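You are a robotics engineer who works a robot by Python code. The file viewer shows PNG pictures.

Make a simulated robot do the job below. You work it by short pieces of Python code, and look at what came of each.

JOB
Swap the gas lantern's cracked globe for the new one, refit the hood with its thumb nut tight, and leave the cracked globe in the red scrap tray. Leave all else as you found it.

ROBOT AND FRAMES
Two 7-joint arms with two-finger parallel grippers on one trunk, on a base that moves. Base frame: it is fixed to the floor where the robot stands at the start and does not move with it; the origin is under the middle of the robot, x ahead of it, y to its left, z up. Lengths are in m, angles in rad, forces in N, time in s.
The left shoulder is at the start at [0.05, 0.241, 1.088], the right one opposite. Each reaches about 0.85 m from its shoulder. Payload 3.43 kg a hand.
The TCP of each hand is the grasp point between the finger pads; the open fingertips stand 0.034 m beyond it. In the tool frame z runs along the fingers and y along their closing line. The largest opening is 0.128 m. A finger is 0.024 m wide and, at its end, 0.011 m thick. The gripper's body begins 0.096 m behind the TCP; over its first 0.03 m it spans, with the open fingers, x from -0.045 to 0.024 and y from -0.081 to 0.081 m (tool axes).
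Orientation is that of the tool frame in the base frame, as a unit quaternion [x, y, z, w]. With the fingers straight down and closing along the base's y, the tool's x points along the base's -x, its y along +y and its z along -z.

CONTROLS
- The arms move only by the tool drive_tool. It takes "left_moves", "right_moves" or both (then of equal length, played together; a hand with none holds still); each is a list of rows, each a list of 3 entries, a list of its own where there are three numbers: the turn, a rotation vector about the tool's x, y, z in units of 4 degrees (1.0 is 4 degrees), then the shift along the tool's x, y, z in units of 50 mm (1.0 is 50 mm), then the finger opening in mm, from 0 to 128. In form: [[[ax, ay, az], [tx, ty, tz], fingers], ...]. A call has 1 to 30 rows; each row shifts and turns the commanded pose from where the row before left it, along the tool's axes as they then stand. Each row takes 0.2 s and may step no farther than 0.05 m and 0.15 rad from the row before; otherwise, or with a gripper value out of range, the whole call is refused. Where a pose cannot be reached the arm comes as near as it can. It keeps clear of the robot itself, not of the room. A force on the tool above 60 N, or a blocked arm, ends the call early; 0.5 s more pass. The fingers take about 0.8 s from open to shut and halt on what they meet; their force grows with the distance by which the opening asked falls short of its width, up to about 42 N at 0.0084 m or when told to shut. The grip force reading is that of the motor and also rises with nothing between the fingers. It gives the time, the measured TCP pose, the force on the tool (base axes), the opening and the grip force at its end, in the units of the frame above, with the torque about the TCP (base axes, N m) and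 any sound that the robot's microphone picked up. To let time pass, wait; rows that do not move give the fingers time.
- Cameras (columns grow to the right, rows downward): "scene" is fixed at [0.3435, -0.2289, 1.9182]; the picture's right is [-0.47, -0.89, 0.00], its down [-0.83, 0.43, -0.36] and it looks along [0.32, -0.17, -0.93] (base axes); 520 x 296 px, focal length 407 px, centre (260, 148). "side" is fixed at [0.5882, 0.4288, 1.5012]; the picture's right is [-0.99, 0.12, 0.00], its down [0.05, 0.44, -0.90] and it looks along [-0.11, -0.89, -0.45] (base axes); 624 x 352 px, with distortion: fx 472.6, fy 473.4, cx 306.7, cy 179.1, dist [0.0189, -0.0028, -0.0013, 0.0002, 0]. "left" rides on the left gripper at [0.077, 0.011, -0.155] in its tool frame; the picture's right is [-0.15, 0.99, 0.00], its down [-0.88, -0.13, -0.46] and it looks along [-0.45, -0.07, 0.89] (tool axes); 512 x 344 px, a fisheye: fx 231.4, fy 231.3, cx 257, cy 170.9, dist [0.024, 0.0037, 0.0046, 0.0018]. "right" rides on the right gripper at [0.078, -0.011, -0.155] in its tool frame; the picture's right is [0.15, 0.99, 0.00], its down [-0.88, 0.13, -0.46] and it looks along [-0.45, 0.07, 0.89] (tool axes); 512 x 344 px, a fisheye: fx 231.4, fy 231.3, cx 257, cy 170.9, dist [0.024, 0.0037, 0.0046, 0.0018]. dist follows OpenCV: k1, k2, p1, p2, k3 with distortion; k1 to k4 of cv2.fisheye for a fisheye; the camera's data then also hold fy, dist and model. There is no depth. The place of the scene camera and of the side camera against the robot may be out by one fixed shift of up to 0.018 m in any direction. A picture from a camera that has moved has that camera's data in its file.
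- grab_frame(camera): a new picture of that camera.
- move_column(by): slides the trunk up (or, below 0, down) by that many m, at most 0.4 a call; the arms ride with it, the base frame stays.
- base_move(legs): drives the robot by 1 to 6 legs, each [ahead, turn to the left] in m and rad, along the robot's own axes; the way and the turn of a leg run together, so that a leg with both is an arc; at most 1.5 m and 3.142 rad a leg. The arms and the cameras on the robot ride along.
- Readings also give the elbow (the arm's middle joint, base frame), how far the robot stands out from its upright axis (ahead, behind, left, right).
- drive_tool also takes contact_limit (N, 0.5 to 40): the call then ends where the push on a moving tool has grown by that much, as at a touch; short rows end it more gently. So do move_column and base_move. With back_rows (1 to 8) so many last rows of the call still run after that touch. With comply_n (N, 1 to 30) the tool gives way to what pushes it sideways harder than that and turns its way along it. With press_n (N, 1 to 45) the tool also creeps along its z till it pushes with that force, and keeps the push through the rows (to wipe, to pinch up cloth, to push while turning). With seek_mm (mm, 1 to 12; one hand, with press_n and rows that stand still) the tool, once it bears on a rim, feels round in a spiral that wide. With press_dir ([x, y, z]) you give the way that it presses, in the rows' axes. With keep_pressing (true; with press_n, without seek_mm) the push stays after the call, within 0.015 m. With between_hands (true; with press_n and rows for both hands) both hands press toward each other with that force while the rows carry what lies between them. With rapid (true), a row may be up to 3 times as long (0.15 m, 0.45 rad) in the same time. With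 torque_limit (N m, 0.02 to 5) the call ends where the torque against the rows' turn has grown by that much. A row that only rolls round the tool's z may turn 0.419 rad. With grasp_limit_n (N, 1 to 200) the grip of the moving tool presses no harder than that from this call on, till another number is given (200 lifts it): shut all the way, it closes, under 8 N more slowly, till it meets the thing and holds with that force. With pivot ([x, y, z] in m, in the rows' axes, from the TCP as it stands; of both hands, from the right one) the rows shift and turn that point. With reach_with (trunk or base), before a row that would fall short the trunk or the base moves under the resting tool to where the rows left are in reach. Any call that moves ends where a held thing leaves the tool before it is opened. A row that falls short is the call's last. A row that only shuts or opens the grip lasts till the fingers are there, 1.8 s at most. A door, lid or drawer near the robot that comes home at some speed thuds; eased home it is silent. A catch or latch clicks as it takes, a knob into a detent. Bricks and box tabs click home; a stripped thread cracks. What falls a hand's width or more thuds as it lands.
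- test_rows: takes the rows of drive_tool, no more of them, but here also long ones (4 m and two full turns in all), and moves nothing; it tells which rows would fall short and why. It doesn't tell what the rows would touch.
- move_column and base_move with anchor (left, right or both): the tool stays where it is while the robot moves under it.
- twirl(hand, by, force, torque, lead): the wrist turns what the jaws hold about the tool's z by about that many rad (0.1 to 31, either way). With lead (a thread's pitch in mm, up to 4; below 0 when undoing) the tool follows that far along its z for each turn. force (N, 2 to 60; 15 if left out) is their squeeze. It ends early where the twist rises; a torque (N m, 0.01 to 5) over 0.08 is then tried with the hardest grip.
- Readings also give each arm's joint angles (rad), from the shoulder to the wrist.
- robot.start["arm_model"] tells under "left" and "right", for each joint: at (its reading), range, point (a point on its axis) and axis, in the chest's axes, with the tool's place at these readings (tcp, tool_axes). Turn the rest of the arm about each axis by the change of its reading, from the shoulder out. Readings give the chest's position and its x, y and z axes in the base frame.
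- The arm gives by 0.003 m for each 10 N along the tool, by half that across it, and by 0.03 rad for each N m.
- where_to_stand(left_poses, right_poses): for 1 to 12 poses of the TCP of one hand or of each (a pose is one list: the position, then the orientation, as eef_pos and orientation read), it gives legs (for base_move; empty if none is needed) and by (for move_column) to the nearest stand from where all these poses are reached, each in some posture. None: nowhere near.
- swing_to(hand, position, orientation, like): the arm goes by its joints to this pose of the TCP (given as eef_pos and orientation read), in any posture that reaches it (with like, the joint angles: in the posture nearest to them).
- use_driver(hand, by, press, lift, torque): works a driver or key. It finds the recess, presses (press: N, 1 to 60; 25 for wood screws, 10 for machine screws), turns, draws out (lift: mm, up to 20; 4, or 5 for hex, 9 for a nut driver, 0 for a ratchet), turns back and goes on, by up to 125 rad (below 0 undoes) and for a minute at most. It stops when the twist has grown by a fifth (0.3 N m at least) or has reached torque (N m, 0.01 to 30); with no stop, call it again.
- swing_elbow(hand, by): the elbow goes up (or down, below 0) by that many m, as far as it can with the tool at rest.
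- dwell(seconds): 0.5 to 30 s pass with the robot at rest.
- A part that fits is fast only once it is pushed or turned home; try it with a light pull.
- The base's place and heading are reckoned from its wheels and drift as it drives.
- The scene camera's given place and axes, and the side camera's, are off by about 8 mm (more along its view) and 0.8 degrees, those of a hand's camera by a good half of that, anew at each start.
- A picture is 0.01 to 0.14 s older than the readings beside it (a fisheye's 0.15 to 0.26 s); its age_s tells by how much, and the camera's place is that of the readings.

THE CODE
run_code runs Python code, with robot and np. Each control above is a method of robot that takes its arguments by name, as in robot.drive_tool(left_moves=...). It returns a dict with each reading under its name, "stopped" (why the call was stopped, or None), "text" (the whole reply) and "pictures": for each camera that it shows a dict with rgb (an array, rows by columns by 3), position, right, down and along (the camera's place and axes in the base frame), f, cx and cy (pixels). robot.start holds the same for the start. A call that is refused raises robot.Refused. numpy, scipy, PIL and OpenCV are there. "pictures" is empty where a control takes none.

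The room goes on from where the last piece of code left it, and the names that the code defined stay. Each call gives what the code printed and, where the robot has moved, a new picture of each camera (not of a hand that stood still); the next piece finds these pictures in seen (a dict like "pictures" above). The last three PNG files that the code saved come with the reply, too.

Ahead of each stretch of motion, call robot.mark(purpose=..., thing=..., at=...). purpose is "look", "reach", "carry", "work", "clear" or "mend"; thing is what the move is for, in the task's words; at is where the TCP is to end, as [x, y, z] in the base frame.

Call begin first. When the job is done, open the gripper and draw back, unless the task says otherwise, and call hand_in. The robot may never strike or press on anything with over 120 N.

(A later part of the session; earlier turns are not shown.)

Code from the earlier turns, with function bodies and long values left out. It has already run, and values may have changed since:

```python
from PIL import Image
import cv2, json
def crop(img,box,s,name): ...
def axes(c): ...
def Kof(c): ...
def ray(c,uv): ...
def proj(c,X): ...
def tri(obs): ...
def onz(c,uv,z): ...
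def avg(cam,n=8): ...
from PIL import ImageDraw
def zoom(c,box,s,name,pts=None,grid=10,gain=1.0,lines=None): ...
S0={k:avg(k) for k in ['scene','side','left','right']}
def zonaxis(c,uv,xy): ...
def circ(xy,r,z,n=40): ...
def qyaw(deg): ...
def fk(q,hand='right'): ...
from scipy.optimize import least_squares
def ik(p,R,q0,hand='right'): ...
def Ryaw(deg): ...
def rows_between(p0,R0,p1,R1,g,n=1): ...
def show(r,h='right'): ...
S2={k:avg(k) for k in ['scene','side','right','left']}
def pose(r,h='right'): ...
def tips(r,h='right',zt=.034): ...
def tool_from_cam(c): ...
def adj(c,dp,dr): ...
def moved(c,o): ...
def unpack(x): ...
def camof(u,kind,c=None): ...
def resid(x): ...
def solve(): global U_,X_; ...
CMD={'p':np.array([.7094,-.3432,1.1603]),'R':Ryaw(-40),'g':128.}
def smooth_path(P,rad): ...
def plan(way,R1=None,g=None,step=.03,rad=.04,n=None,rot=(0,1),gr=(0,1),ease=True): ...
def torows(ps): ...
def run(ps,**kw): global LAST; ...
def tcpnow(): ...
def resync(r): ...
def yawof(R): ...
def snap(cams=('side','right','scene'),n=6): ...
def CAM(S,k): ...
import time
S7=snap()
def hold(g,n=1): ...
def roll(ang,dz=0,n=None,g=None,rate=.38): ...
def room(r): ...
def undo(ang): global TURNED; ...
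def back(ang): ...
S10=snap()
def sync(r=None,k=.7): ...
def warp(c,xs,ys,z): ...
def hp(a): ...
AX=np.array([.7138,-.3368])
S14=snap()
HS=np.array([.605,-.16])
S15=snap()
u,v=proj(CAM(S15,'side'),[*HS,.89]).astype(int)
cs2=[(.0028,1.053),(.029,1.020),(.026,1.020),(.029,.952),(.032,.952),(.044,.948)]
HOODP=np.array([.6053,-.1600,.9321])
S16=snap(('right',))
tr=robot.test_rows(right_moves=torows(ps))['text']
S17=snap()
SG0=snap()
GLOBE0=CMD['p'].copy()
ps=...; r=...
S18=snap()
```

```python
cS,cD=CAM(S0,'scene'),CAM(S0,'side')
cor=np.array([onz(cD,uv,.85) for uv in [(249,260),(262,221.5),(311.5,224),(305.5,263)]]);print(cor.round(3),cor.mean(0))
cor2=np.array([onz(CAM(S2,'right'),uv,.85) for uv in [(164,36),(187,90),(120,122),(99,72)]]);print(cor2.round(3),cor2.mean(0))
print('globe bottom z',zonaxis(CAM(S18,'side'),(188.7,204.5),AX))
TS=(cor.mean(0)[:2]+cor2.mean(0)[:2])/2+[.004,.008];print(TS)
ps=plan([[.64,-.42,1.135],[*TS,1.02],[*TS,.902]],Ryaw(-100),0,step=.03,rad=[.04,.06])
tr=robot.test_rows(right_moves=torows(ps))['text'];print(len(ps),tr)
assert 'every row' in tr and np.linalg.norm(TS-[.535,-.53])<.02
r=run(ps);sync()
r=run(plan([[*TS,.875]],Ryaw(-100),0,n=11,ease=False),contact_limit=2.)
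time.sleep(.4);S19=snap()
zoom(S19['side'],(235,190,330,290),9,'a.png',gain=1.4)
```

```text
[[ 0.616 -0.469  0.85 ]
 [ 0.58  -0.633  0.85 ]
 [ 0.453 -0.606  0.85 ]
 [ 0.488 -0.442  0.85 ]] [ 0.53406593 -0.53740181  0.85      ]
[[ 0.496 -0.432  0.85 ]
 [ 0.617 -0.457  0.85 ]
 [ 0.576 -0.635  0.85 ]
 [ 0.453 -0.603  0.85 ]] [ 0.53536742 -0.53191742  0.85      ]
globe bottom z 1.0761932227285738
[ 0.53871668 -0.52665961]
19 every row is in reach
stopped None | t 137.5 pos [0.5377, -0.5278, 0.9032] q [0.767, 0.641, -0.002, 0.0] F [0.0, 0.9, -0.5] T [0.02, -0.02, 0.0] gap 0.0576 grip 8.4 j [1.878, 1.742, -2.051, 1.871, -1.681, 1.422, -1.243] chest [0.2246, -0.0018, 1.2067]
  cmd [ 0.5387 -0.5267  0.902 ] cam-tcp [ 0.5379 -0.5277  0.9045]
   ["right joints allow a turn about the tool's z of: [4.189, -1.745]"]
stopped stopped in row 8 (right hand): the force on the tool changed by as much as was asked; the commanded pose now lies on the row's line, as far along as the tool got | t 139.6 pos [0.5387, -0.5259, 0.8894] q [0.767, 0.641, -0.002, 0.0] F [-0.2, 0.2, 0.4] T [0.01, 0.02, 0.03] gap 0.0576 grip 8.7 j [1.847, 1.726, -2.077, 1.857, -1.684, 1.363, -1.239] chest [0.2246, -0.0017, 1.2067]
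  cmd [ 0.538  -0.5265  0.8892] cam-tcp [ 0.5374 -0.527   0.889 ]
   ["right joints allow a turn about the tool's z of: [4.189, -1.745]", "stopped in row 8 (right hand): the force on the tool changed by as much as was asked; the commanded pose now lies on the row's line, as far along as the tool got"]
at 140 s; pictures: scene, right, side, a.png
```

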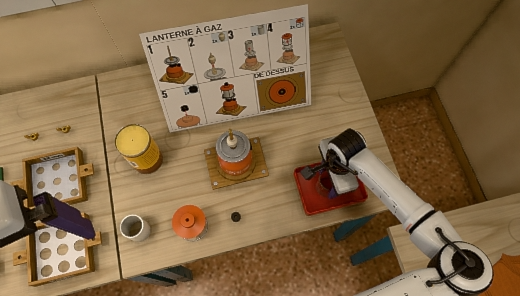

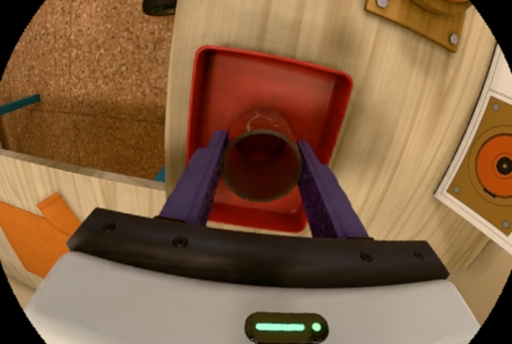

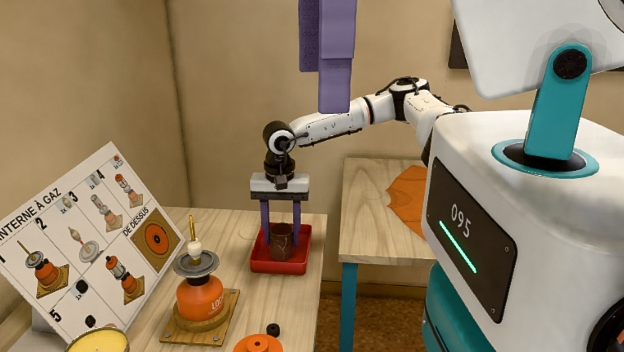

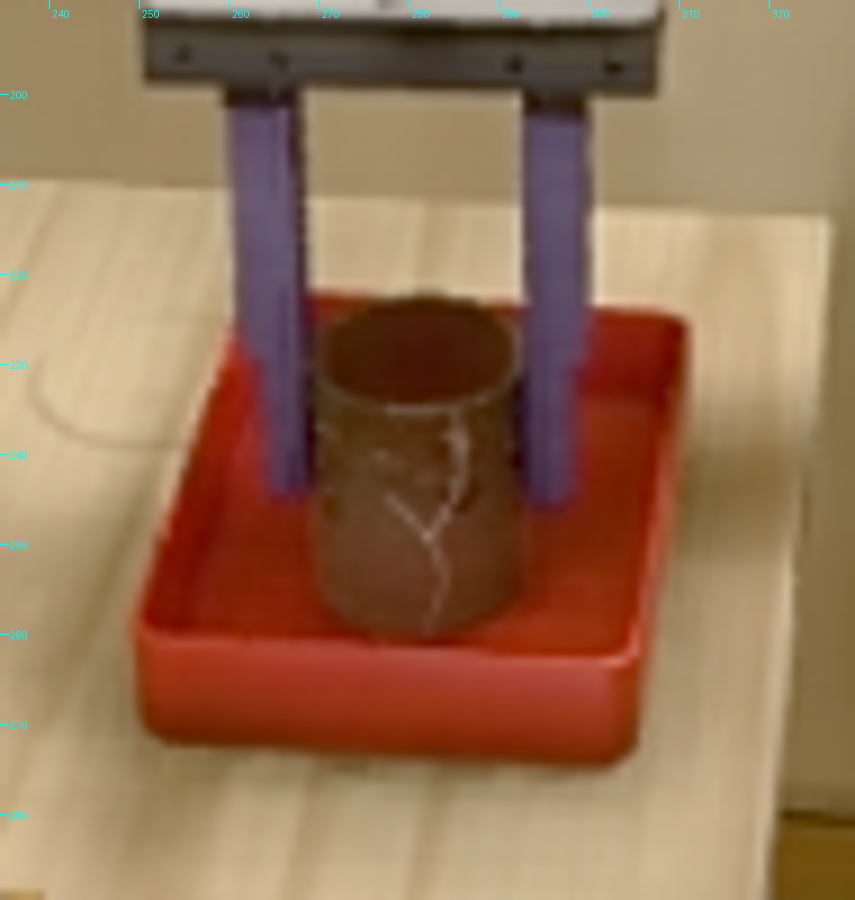

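```python
from scipy.ndimage import map_coordinates
from scipy.optimize import minimize
def rimscore(c,x,y,z,r,dr=.003):
    g=c['rgb'].astype(float).mean(2);out=[]
    for rr in (r-dr,r,r+dr):
        uv=proj(c,circ((x,y),rr,z,90));ok=(uv[:,0]>1)&(uv[:,1]>1)&(uv[:,0]<g.shape[1]-2)&(uv[:,1]<g.shape[0]-2)
        out.append(np.where(ok,map_coordinates(g,[uv[:,1],uv[:,0]],order=1),np.nan))
    return np.nanmean(out[1]-np.maximum(out[0],out[2]))
views=[CAM(S15,'right'),CAM(S7,'right'),CAM(S10,'right'),CAM(S0,'scene')]
for i,c in enumerate(views):
    best=max((rimscore(c,x,y,.890,.0275),x,y) for x in np.arange(.645,.68,.002) for y in np.arange(-.04,0,.002))
    s=minimize(lambda v:-rimscore(c,v[0],v[1],.890,.0275),best[1:],method='Nelder-Mead',options=dict(xatol=1e-5,initial_simplex=np.array(best[1:])+np.array([[0,0],[.001,0],[0,.001]])));print(i,s.x.round(4),-s.fun)
    if i==0: NG=s.x
zoom(S15['right'],(290,0,390,60),10,'a.png',pts=proj(views[0],np.vstack([circ(NG,.0275,.89),circ(NG,.029,.821)])))
```

```text
0 [ 0.658  -0.0256] 63.13815369412308
1 [ 0.6438 -0.0286] 27.362072107547633
2 [ 0.6565 -0.0256] 24.345749811165724
3 [ 0.6566 -0.0226] 44.69646115509019
at 140 s; pictures: a.png
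```

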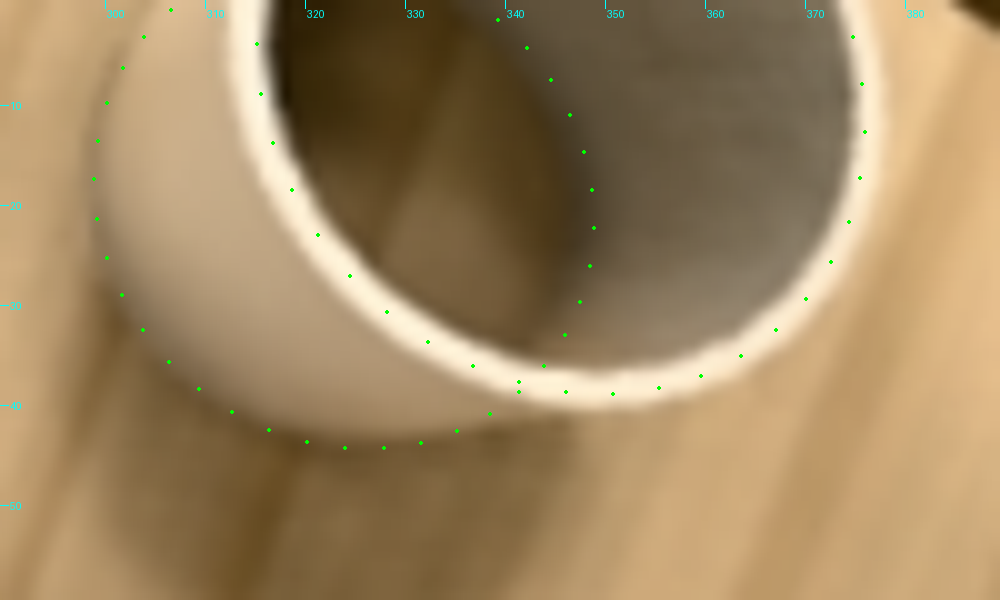

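```python
NG=np.array([.6577,-.0252])
robot.mark(purpose='clear',thing='cracked globe',at=[*TS,.98])
r=run(hold(78))
robot.mark(purpose='reach',thing='new globe',at=[*NG,.886])
ps=plan([[*CMD['p'][:2],.995],[.575,-.27,1.0],[*NG,.995],[*NG,.886]],Ryaw(-90),82,step=.04,rad=[.055,.1,.05],gr=(.15,.6))
tr=robot.test_rows(right_moves=torows(ps))['text'];print(len(ps),tr)
print(np.array([p for p,_,_ in ps]).round(3))
assert 'every row' in tr
r=run(ps);sync()
time.sleep(.4);S20=snap()
def ingrip(S):
    c=CAM(S,'right');p,R=tool_from_cam(S['right'])
    best=max((rimscore(c,p[0]+dx,p[1]+dy,p[2]+.006,.0275,.0025),dx,dy) for dx in np.arange(-.008,.008,.001) for dy in np.arange(-.008,.008,.001))
    x0=np.array([best[1],best[2],.006])
    s=minimize(lambda v:-rimscore(c,p[0]+v[0],p[1]+v[1],p[2]+v[2],.0275,.0025),x0,method='Nelder-Mead',options=dict(xatol=1e-5,initial_simplex=x0+np.r_[np.zeros((1,3)),np.eye(3)*.001]))
    return s.x,-s.fun
print(ingrip(S20))
p=tool_from_cam(S20['right'])[0]
zoom(S20['right'],(195,85,325,225),7,'c.png',gain=1.2,pts=proj(CAM(S20,'right'),np.vstack([circ(p[:2],.029,p[2]+.0062,24),circ(p[:2],.029,p[2]-.065,24)])))
zoom(S20['side'],(235,190,330,290),7,'a.png',gain=1.4)
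```

```text
stopped None | t 140.1 pos [0.5386, -0.5262, 0.8894] q [0.767, 0.641, 0.0, -0.001] F [-1.0, -0.4, 0.1] T [0.01, 0.0, -0.01] gap 0.0781 grip 0.1 j [1.848, 1.731, -2.077, 1.854, -1.677, 1.36, -1.248] chest [0.2246, -0.0017, 1.2067]
  cmd [ 0.538  -0.5265  0.8892] cam-tcp [ 0.5379 -0.528   0.889 ]
   ["right joints allow a turn about the tool's z of: [4.189, -1.745]"]
24 every row is in reach
[[ 0.538 -0.526  0.894]
 [ 0.538 -0.526  0.904]
 [ 0.538 -0.526  0.922]
 [ 0.538 -0.526  0.945]
 [ 0.539 -0.519  0.974]
 [ 0.543 -0.49   0.994]
 [ 0.549 -0.451  0.996]
 [ 0.554 -0.412  0.997]
 [ 0.56  -0.373  0.998]
 [ 0.566 -0.335  0.999]
 [ 0.574 -0.296  0.999]
 [ 0.583 -0.258  0.999]
 [ 0.593 -0.22   0.999]
 [ 0.605 -0.182  0.998]
 [ 0.617 -0.145  0.997]
 [ 0.63  -0.107  0.997]
 [ 0.643 -0.07   0.996]
 [ 0.653 -0.039  0.984]
 [ 0.657 -0.026  0.958]
 [ 0.658 -0.025  0.933]
 [ 0.658 -0.025  0.913]
 [ 0.658 -0.025  0.899]
 [ 0.658 -0.025  0.89 ]
 [ 0.658 -0.025  0.886]]
stopped None | t 145.2 pos [0.6571, -0.0251, 0.8864] q [0.708, 0.706, 0.003, 0.003] F [0.3, -0.6, 0.0] T [0.01, -0.01, -0.03] gap 0.0822 grip 0.0 j [1.632, 0.248, -1.908, 1.635, -1.538, 1.246, -0.197] chest [0.2234, -0.0002, 1.2053]
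  cmd [ 0.6577 -0.0252  0.886 ] cam-tcp [ 0.6578 -0.0256  0.8864]
   ["right joints allow a turn about the tool's z of: [3.142, -2.793]"]
(array([-0.00028227, -0.00009221,  0.00564204]), np.float64(37.17027386870481))
at 145 s; pictures: scene, right, side, c.png, a.png
```

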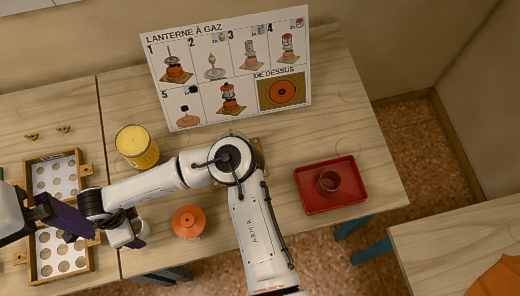

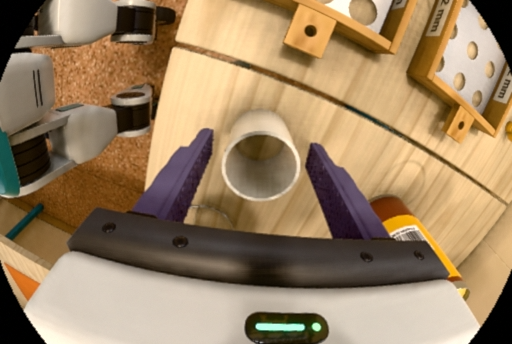

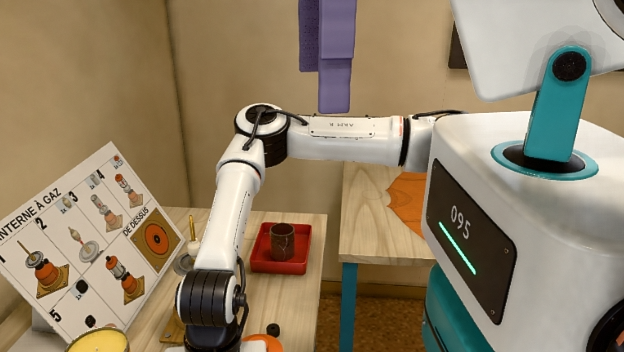

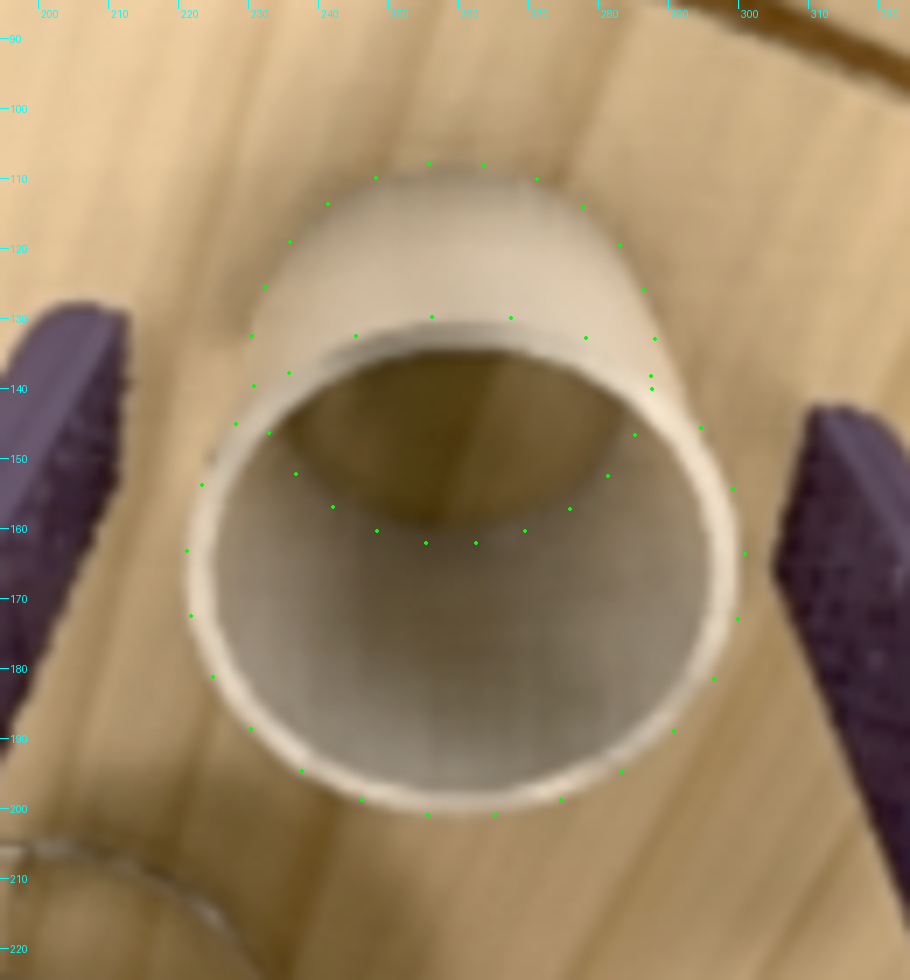

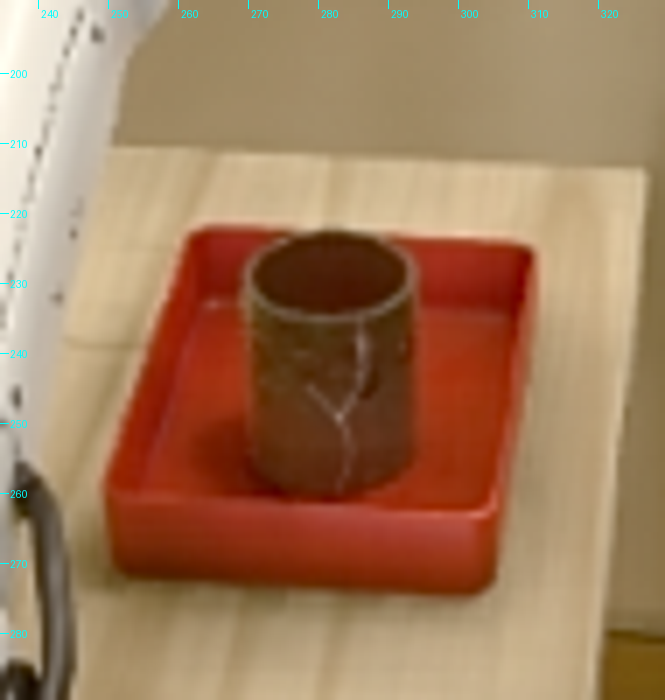

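```python
r=run(hold(0,3),grasp_limit_n=8);sync(k=.5)
assert .053<r['right_finger_gap']<.061 and r['right_grasp_force']>4
robot.mark(purpose='carry',thing='new globe',at=[*AX,1.015])
ps=plan([[*CMD['p'][:2],1.02],[.697,-.23,1.148],[*AX,1.15],[*AX,1.085]],Ryaw(-90),0,step=.028,rad=[.06,.05,.022])
tr=robot.test_rows(right_moves=torows(ps))['text'];print(len(ps),tr)
print(np.array([p for p,_,_ in ps]).round(3))
assert 'every row' in tr
r=run(ps);sync()
time.sleep(.4);S21=snap()
print(ingrip(S21))
p=tool_from_cam(S21['right'])[0]
plate=lambda xy:np.vstack([circ(xy,.044,.949,30),circ(xy,.0328,.954,30)])
zoom(S21['right'],(195,65,325,225),6,'c.png',gain=1.0,pts=proj(CAM(S21,'right'),np.vstack([circ(p[:2],.029,p[2]+.0062,24),plate(p[:2])])))
zoom(S21['side'],(150,170,235,290),8,'a.png',gain=1.2,pts=proj(CAM(S21,'side'),np.vstack([circ(AX,.029,p[2]+.0062,24),circ(AX,.029,p[2]-.065,24)])))
```

```text
stopped None | t 148.6 pos [0.657, -0.025, 0.8865] q [0.707, 0.707, 0.002, 0.003] F [0.2, 1.0, 0.6] T [0.02, 0.06, 0.03] gap 0.0576 grip 8.8 j [1.632, 0.248, -1.908, 1.634, -1.538, 1.246, -0.199] chest [0.2234, -0.0002, 1.2053]
  cmd [ 0.6575 -0.0253  0.8863] cam-tcp [ 0.6578 -0.0256  0.8865]
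   ["right joints allow a turn about the tool's z of: [3.142, -2.793]"]
26 every row is in reach
[[ 0.657 -0.025  0.889]
 [ 0.657 -0.025  0.896]
 [ 0.657 -0.025  0.908]
 [ 0.657 -0.025  0.923]
 [ 0.657 -0.025  0.942]
 [ 0.658 -0.025  0.966]
 [ 0.658 -0.03   0.994]
 [ 0.661 -0.041  1.019]
 [ 0.664 -0.059  1.039]
 [ 0.668 -0.082  1.055]
 [ 0.673 -0.105  1.07 ]
 [ 0.677 -0.128  1.084]
 [ 0.682 -0.152  1.099]
 [ 0.686 -0.175  1.114]
 [ 0.691 -0.198  1.128]
 [ 0.695 -0.223  1.139]
 [ 0.7   -0.25   1.146]
 [ 0.704 -0.277  1.149]
 [ 0.709 -0.304  1.149]
 [ 0.712 -0.326  1.148]
 [ 0.714 -0.337  1.132]
 [ 0.714 -0.337  1.116]
 [ 0.714 -0.337  1.103]
 [ 0.714 -0.337  1.093]
 [ 0.714 -0.337  1.087]
 [ 0.714 -0.337  1.085]]
stopped None | t 154.1 pos [0.715, -0.3374, 1.0837] q [0.706, 0.708, 0.001, -0.001] F [-0.5, 0.5, -1.4] T [-0.01, 0.01, 0.03] gap 0.0576 grip 8.3 j [1.93, 0.96, -1.731, 1.545, -1.367, 1.712, -0.991] chest [0.2245, 0.0005, 1.2078]
  cmd [ 0.7138 -0.3368  1.085 ] cam-tcp [ 0.715  -0.338   1.0844]
   ["right joints allow a turn about the tool's z of: [4.014, -1.92]"]
(array([ 0.00002132, -0.00071586,  0.00820578]), np.float64(6.997361070428983))
at 154 s; pictures: scene, right, side, c.png, a.png
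```

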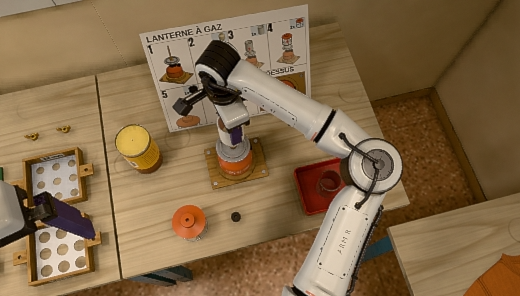

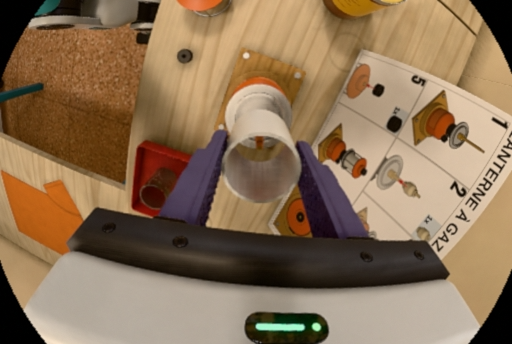

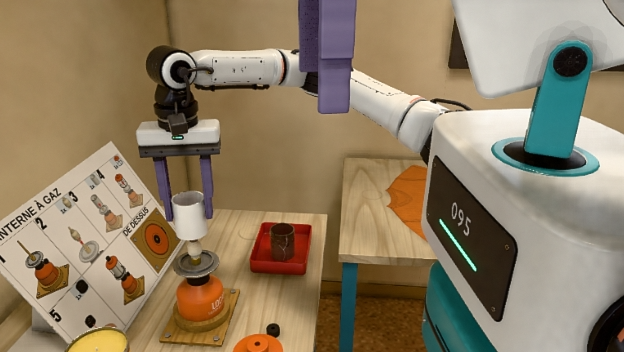

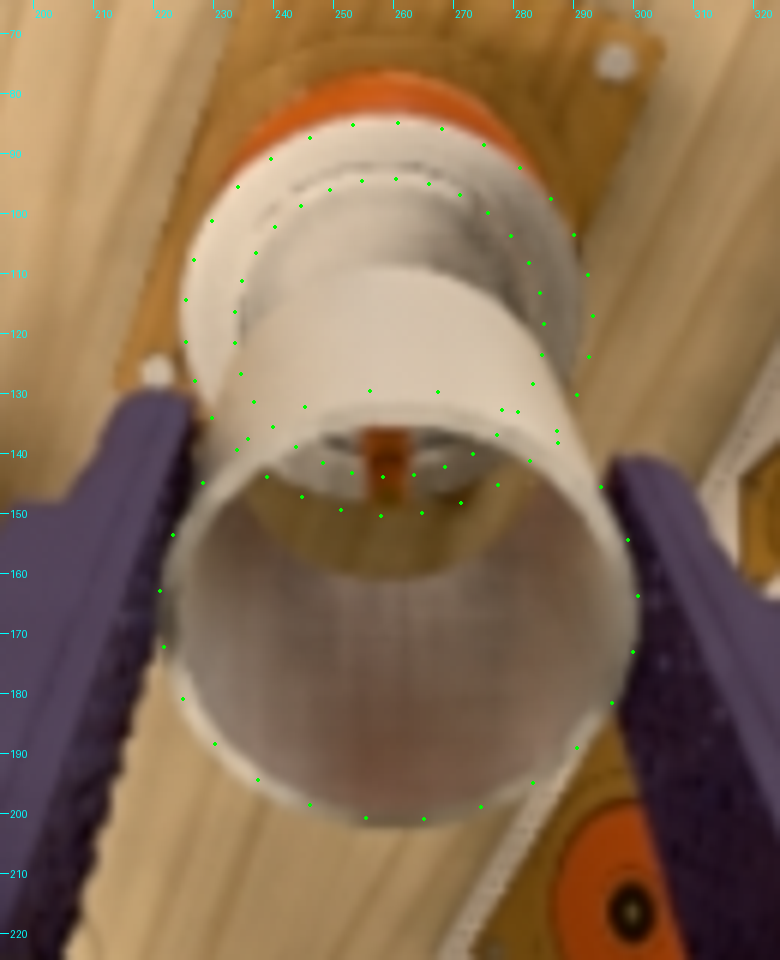

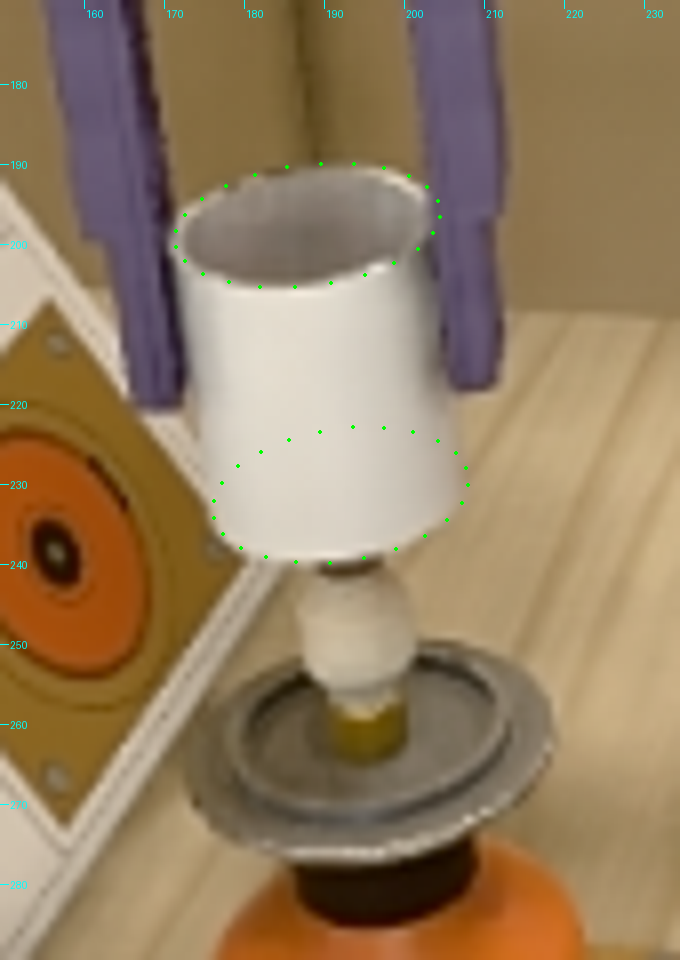

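```python
ps=plan([[.7139,-.3364,1.06],[.7139,-.3364,1.024]],Ryaw(-90),0,step=.012,rad=.01)
r=run(ps);sync(k=.5)
time.sleep(.4);S22=snap(n=10)
def edgepts(c,xy,r,z,a0,a1,n=40,w=.0025,sign=0,ch=None):
    g=c['rgb'].astype(float);g=g.mean(2) if ch is None else g@np.array(ch);out=[]
    rs=np.linspace(r-w,r+w,41)
    for a in np.radians(np.linspace(a0,a1,n)):
        P=np.c_[xy[0]+rs*np.cos(a),xy[1]+rs*np.sin(a),np.full(41,z)];uv=proj(c,P)
        v=map_coordinates(g,[uv[:,1],uv[:,0]],order=3);d=np.gradient(v);d=np.abs(d) if sign==0 else sign*d
        i=np.argmax(d[2:-2])+2;ww=np.clip(d[max(0,i-8):i+9]-.5*d[i],0,None);out.append(P[max(0,i-8):i+9].T@ww/ww.sum())
    return np.array(out)
def fitc(P,r=None):
    s=least_squares(lambda v:np.hypot(P[:,0]-v[0],P[:,1]-v[1])-(r or v[2]),[*(P[:,:2].mean(0)*0+AX),.03],loss='soft_l1',f_scale=.0002);return s.x,np.std(s.fun)
for nm,S in(('old',SG0),('new',S22)):
    c=CAM(S,'right');p=tool_from_cam(S['right'])[0]
    P=edgepts(c,AX,.044,.949,50,135,ch=(-1,0,1),sign=-1,w=.004);print(nm,'tcp',p.round(4),'plate',fitc(P,.0445))
zoom(S22['right'],(205,80,315,210),8,'c.png',gain=.8)
zoom(SG0['right'],(205,80,315,210),8,'b.png',gain=.8)
zoom(S22['side'],(160,205,230,285),12,'a.png',gain=1.,pts=proj(CAM(S22,'side'),np.vstack([circ(AX,.029,p[2]+.0062,24),circ(AX,.029,p[2]-.064,24)])))
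```

```text
stopped None | t 156.0 pos [0.7132, -0.3355, 1.0235] q [0.706, 0.708, 0.001, -0.001] F [1.0, 0.0, -0.7] T [-0.01, 0.02, 0.0] gap 0.0576 grip 8.6 j [1.82, 0.99, -1.759, 1.602, -1.431, 1.59, -0.97] chest [0.2245, 0.0005, 1.2078]
  cmd [ 0.7139 -0.3364  1.024 ] cam-tcp [ 0.7142 -0.3371  1.0232]
   ["right joints allow a turn about the tool's z of: [4.014, -1.92]"]
old tcp [ 0.7145 -0.338   1.0138] plate (array([ 0.71420792, -0.33787991,  0.03      ]), np.float64(0.00018399067957865833))
new tcp [ 0.7142 -0.3371  1.0232] plate (array([ 0.71360722, -0.33742806,  0.03      ]), np.float64(0.00017291337797426548))
at 156 s; pictures: scene, right, side, c.png, b.png, a.png
```

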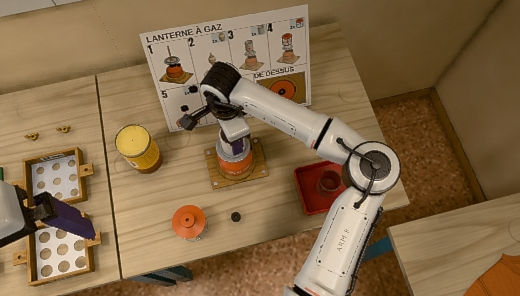

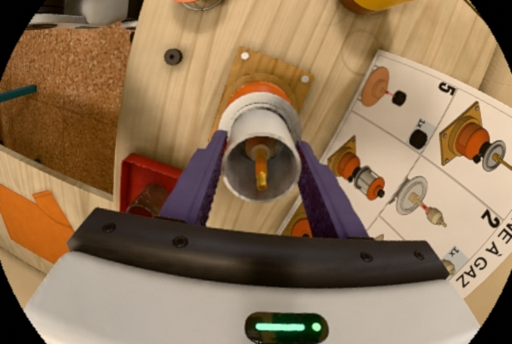

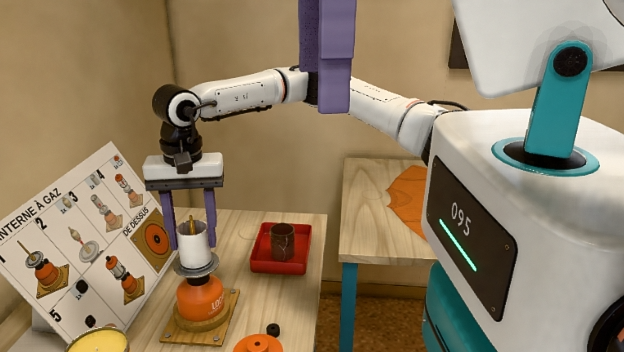

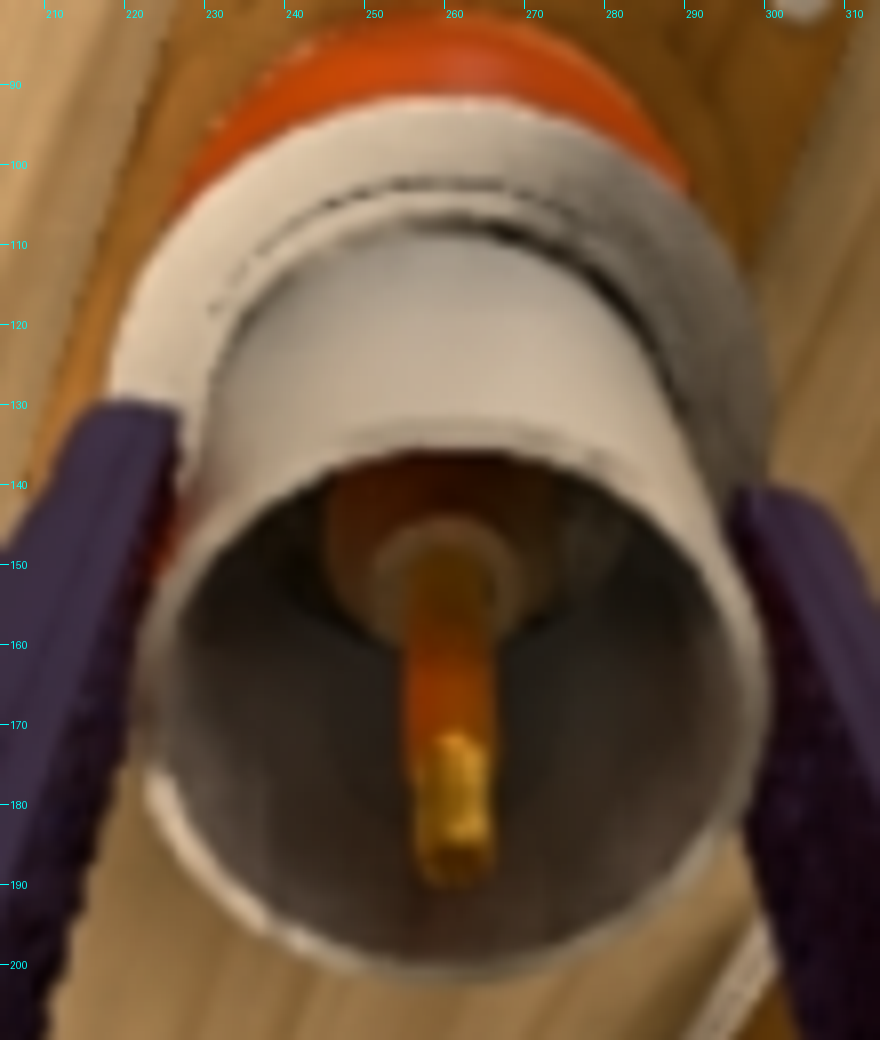

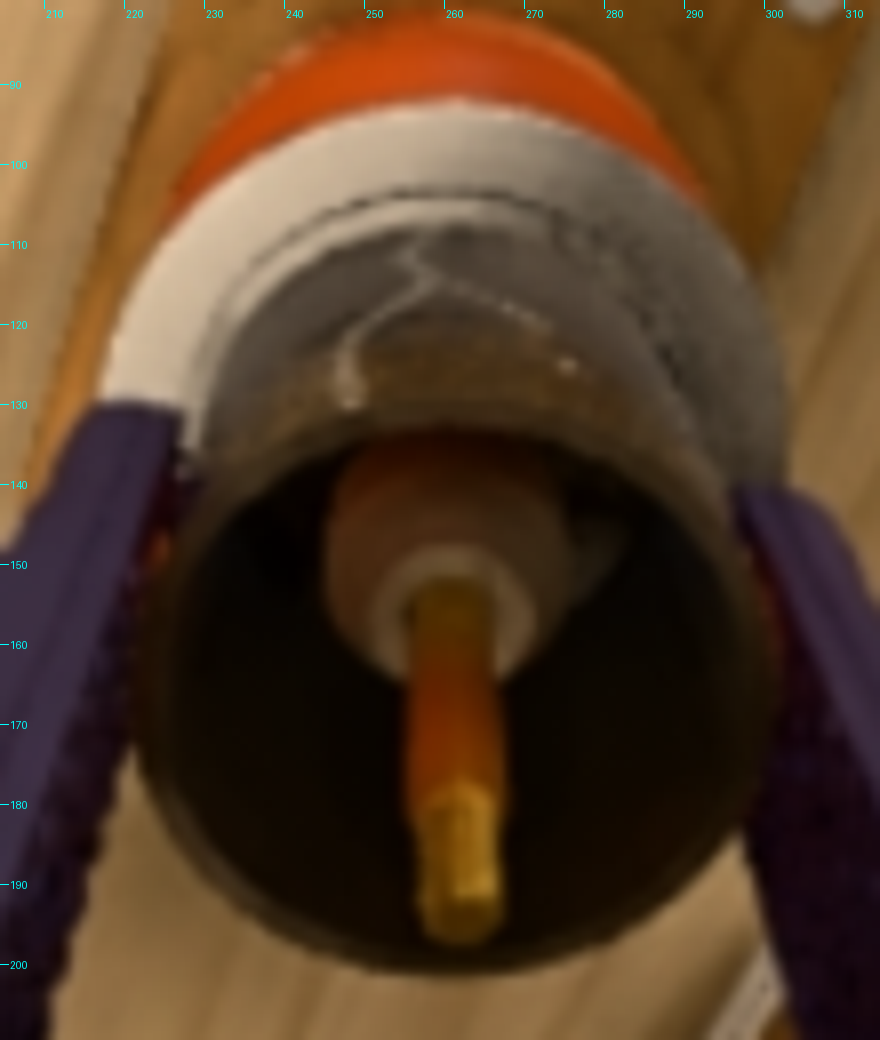

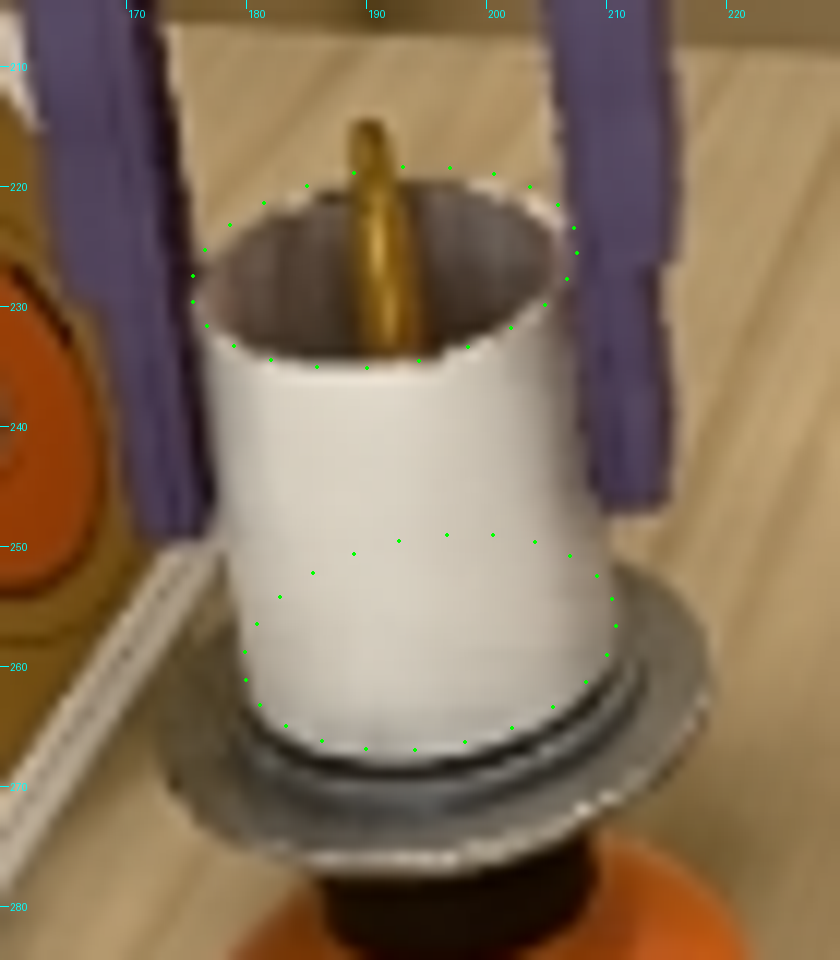

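```python
tgt=CMD['p']+[-.0003,.0002,0];tgt[2]=1.008
r=run(plan([tgt],Ryaw(-90),0,n=9,ease=False),contact_limit=2.)
time.sleep(.4);S23=snap(n=10);p=tool_from_cam(S23['right'])[0]
zoom(S23['right'],(205,80,315,210),8,'c.png',gain=.8)
M=np.vstack([circ(AX,.029,1.020,24),circ(AX,.029,.952,24)])
zoom(S23['side'],(160,205,230,285),12,'a.png',gain=1.,pts=proj(CAM(S23,'side'),M))
zoom(SG0['side'],(160,205,230,285),12,'b.png',gain=1.,pts=proj(CAM(S23,'side'),M))
```

```text
stopped stopped in row 3 (right hand): the force on the tool changed by as much as was asked; the commanded pose now lies on the row's line, as far along as the tool got | t 157.0 pos [0.7148, -0.3365, 1.0228] q [0.706, 0.708, 0.001, -0.001] F [0.4, -0.5, -0.4] T [-0.06, 0.0, 0.01] gap 0.0576 grip 9.2 j [1.817, 0.991, -1.759, 1.604, -1.435, 1.587, -0.97] chest [0.2244, 0.0006, 1.2078]
  cmd [ 0.7144 -0.3368  1.0232] cam-tcp [ 0.7141 -0.3371  1.0236]
   ["right joints allow a turn about the tool's z of: [4.014, -1.92]", "stopped in row 3 (right hand): the force on the tool changed by as much as was asked; the commanded pose now lies on the row's line, as far along as the tool got"]
at 157 s; pictures: scene, side, c.png, a.png, b.png
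```

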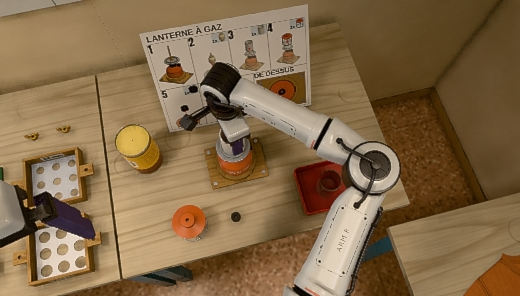

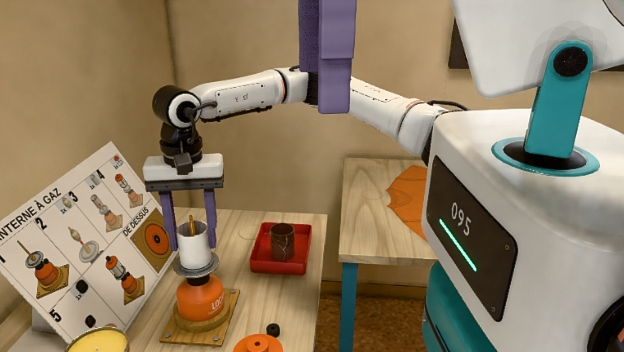

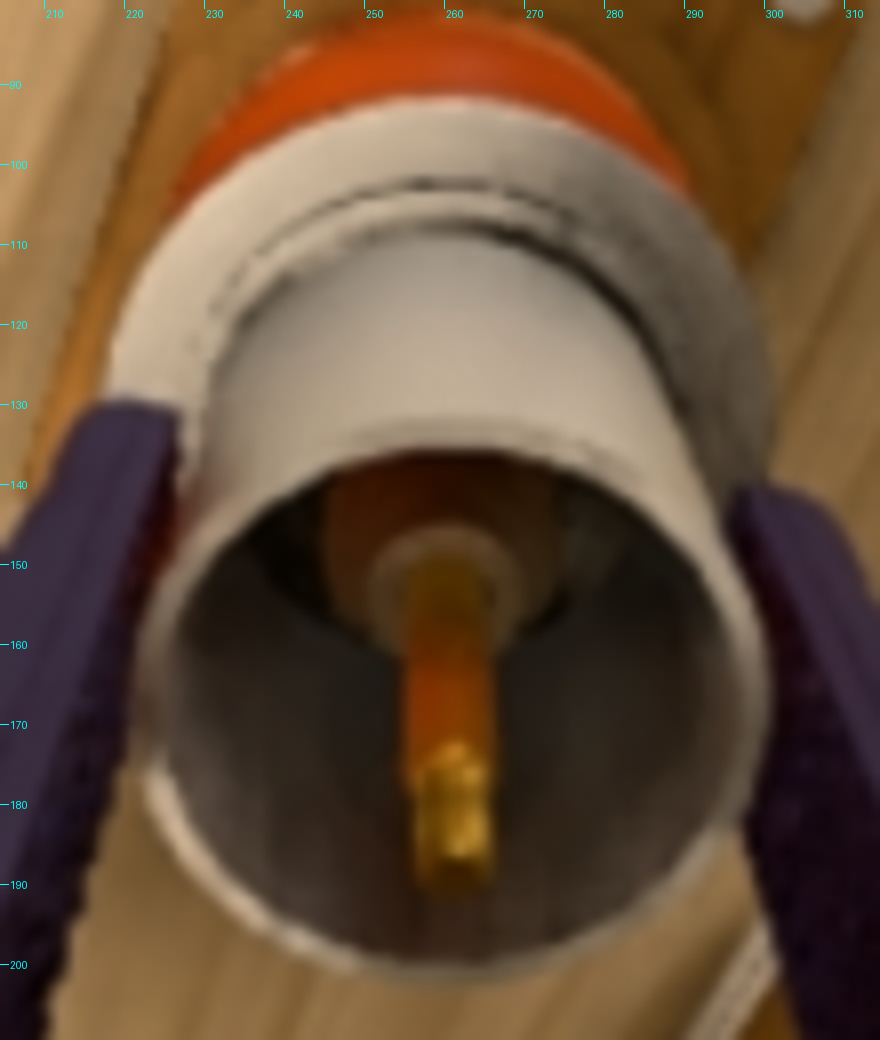

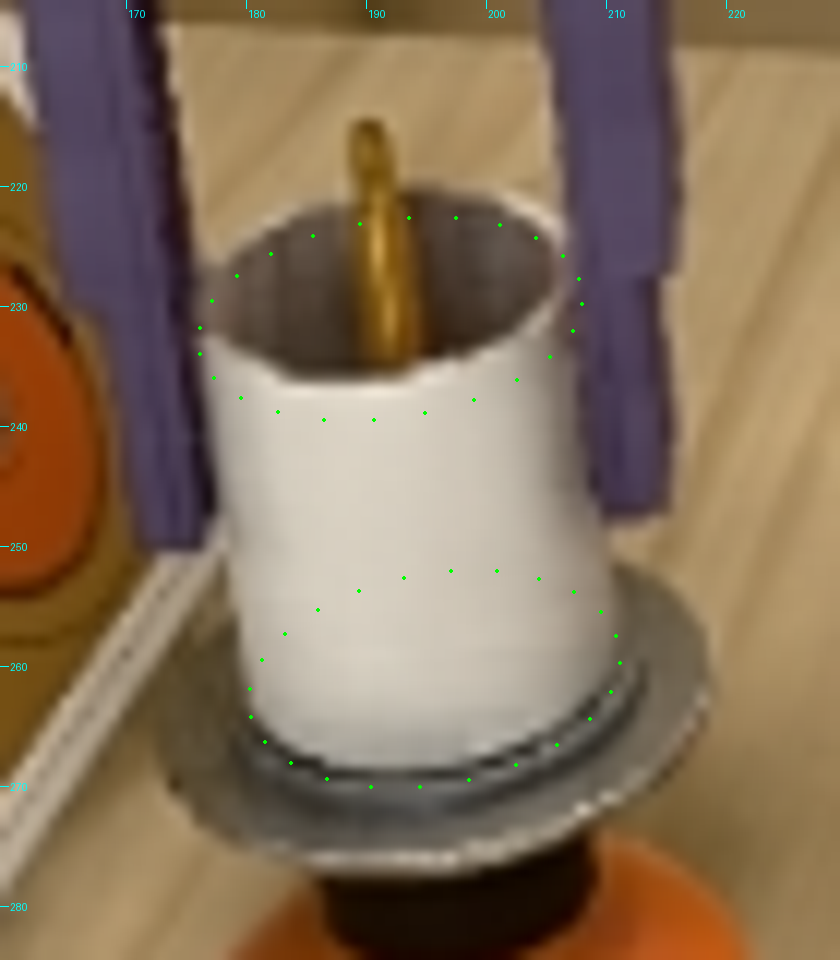

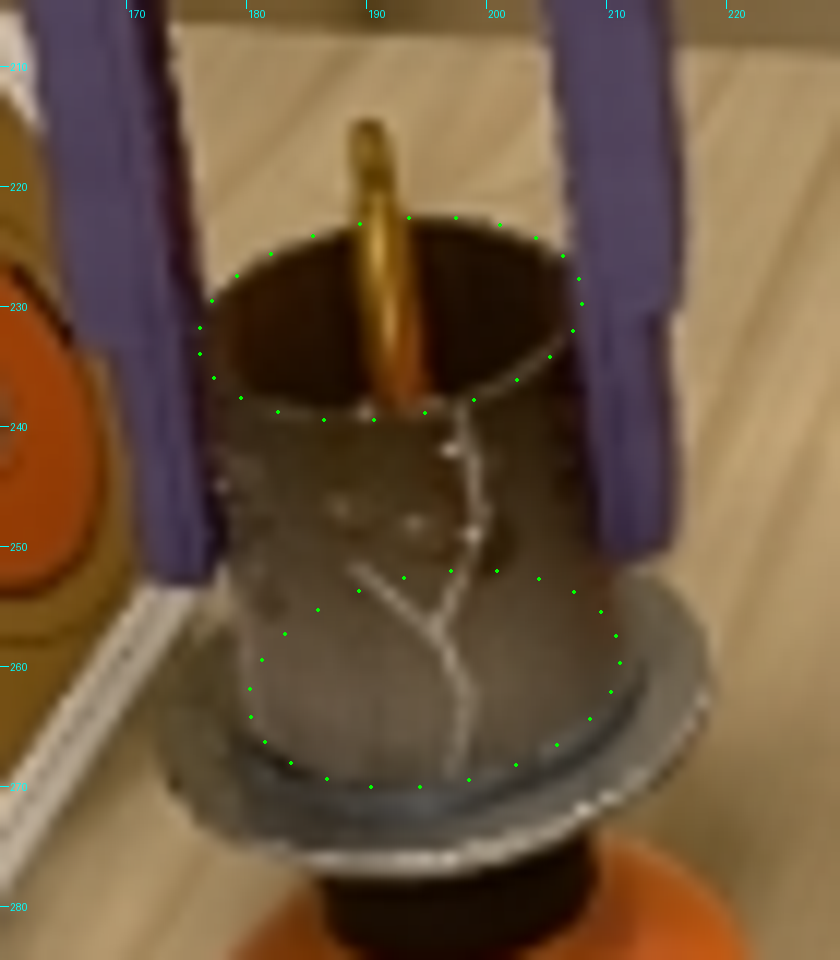

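```python
def polar(c,xy,z,r0=.022,r1=.048,a0=-20,a1=200):
    A,Rr=np.meshgrid(np.radians(np.arange(a0,a1,.25)),np.arange(r1,r0,-.0001))
    uv=proj(c,np.c_[xy[0]+(Rr*np.cos(A)).ravel(),xy[1]+(Rr*np.sin(A)).ravel(),np.full(A.size,z)]).reshape(*A.shape,2).astype(np.float32)
    im=Image.fromarray(cv2.remap(c['rgb'],uv[...,0],uv[...,1],cv2.INTER_CUBIC));d=ImageDraw.Draw(im)
    for r_ in np.arange(.024,.048,.002):
        y=(r1-r_)/.0001;d.text((2,y-5),'%d'%round(r_*1000),fill=(0,255,255))
        for x in range(20,im.width,40): d.point((x,y),fill=(0,255,0));d.point((x+1,y),fill=(0,255,0))
    for a in range(0,200,30): d.text(((a-a0)*4,2),str(a),fill=(0,255,255))
    return np.array(im)
out=[]
for S in (S23,SG0,S17):
    c=CAM(S,'right');P=edgepts(c,AX,.044,.949,50,135,ch=(-1,0,1),sign=-1,w=.004);f=fitc(P,.0445)[0];print(f[:2].round(4),tool_from_cam(S['right'])[0].round(4))
    out.append(polar(c,f[:2],.956))
Image.fromarray(np.vstack(out)).resize((1320,1170)).save('a.png')
zoom(S18['side'],(168,240,224,282),18,'b.png',pts=proj(CAM(S18,'side'),np.vstack([circ(AX,.030,.956,24),circ(AX,.0325,.956,24),circ(AX,.0445,.949,24)])))
zoom(S23['side'],(168,240,224,282),18,'c.png',pts=proj(CAM(S18,'side'),np.vstack([circ(AX,.030,.956,24),circ(AX,.0325,.956,24)])))
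```

```text
[ 0.7136 -0.3377] [ 0.7141 -0.3371  1.0236]
[ 0.7142 -0.3379] [ 0.7145 -0.338   1.0138]
[ 0.7145 -0.3376] [ 0.7125 -0.3373  1.0151]
at 157 s; pictures: a.png, b.png, c.png
```

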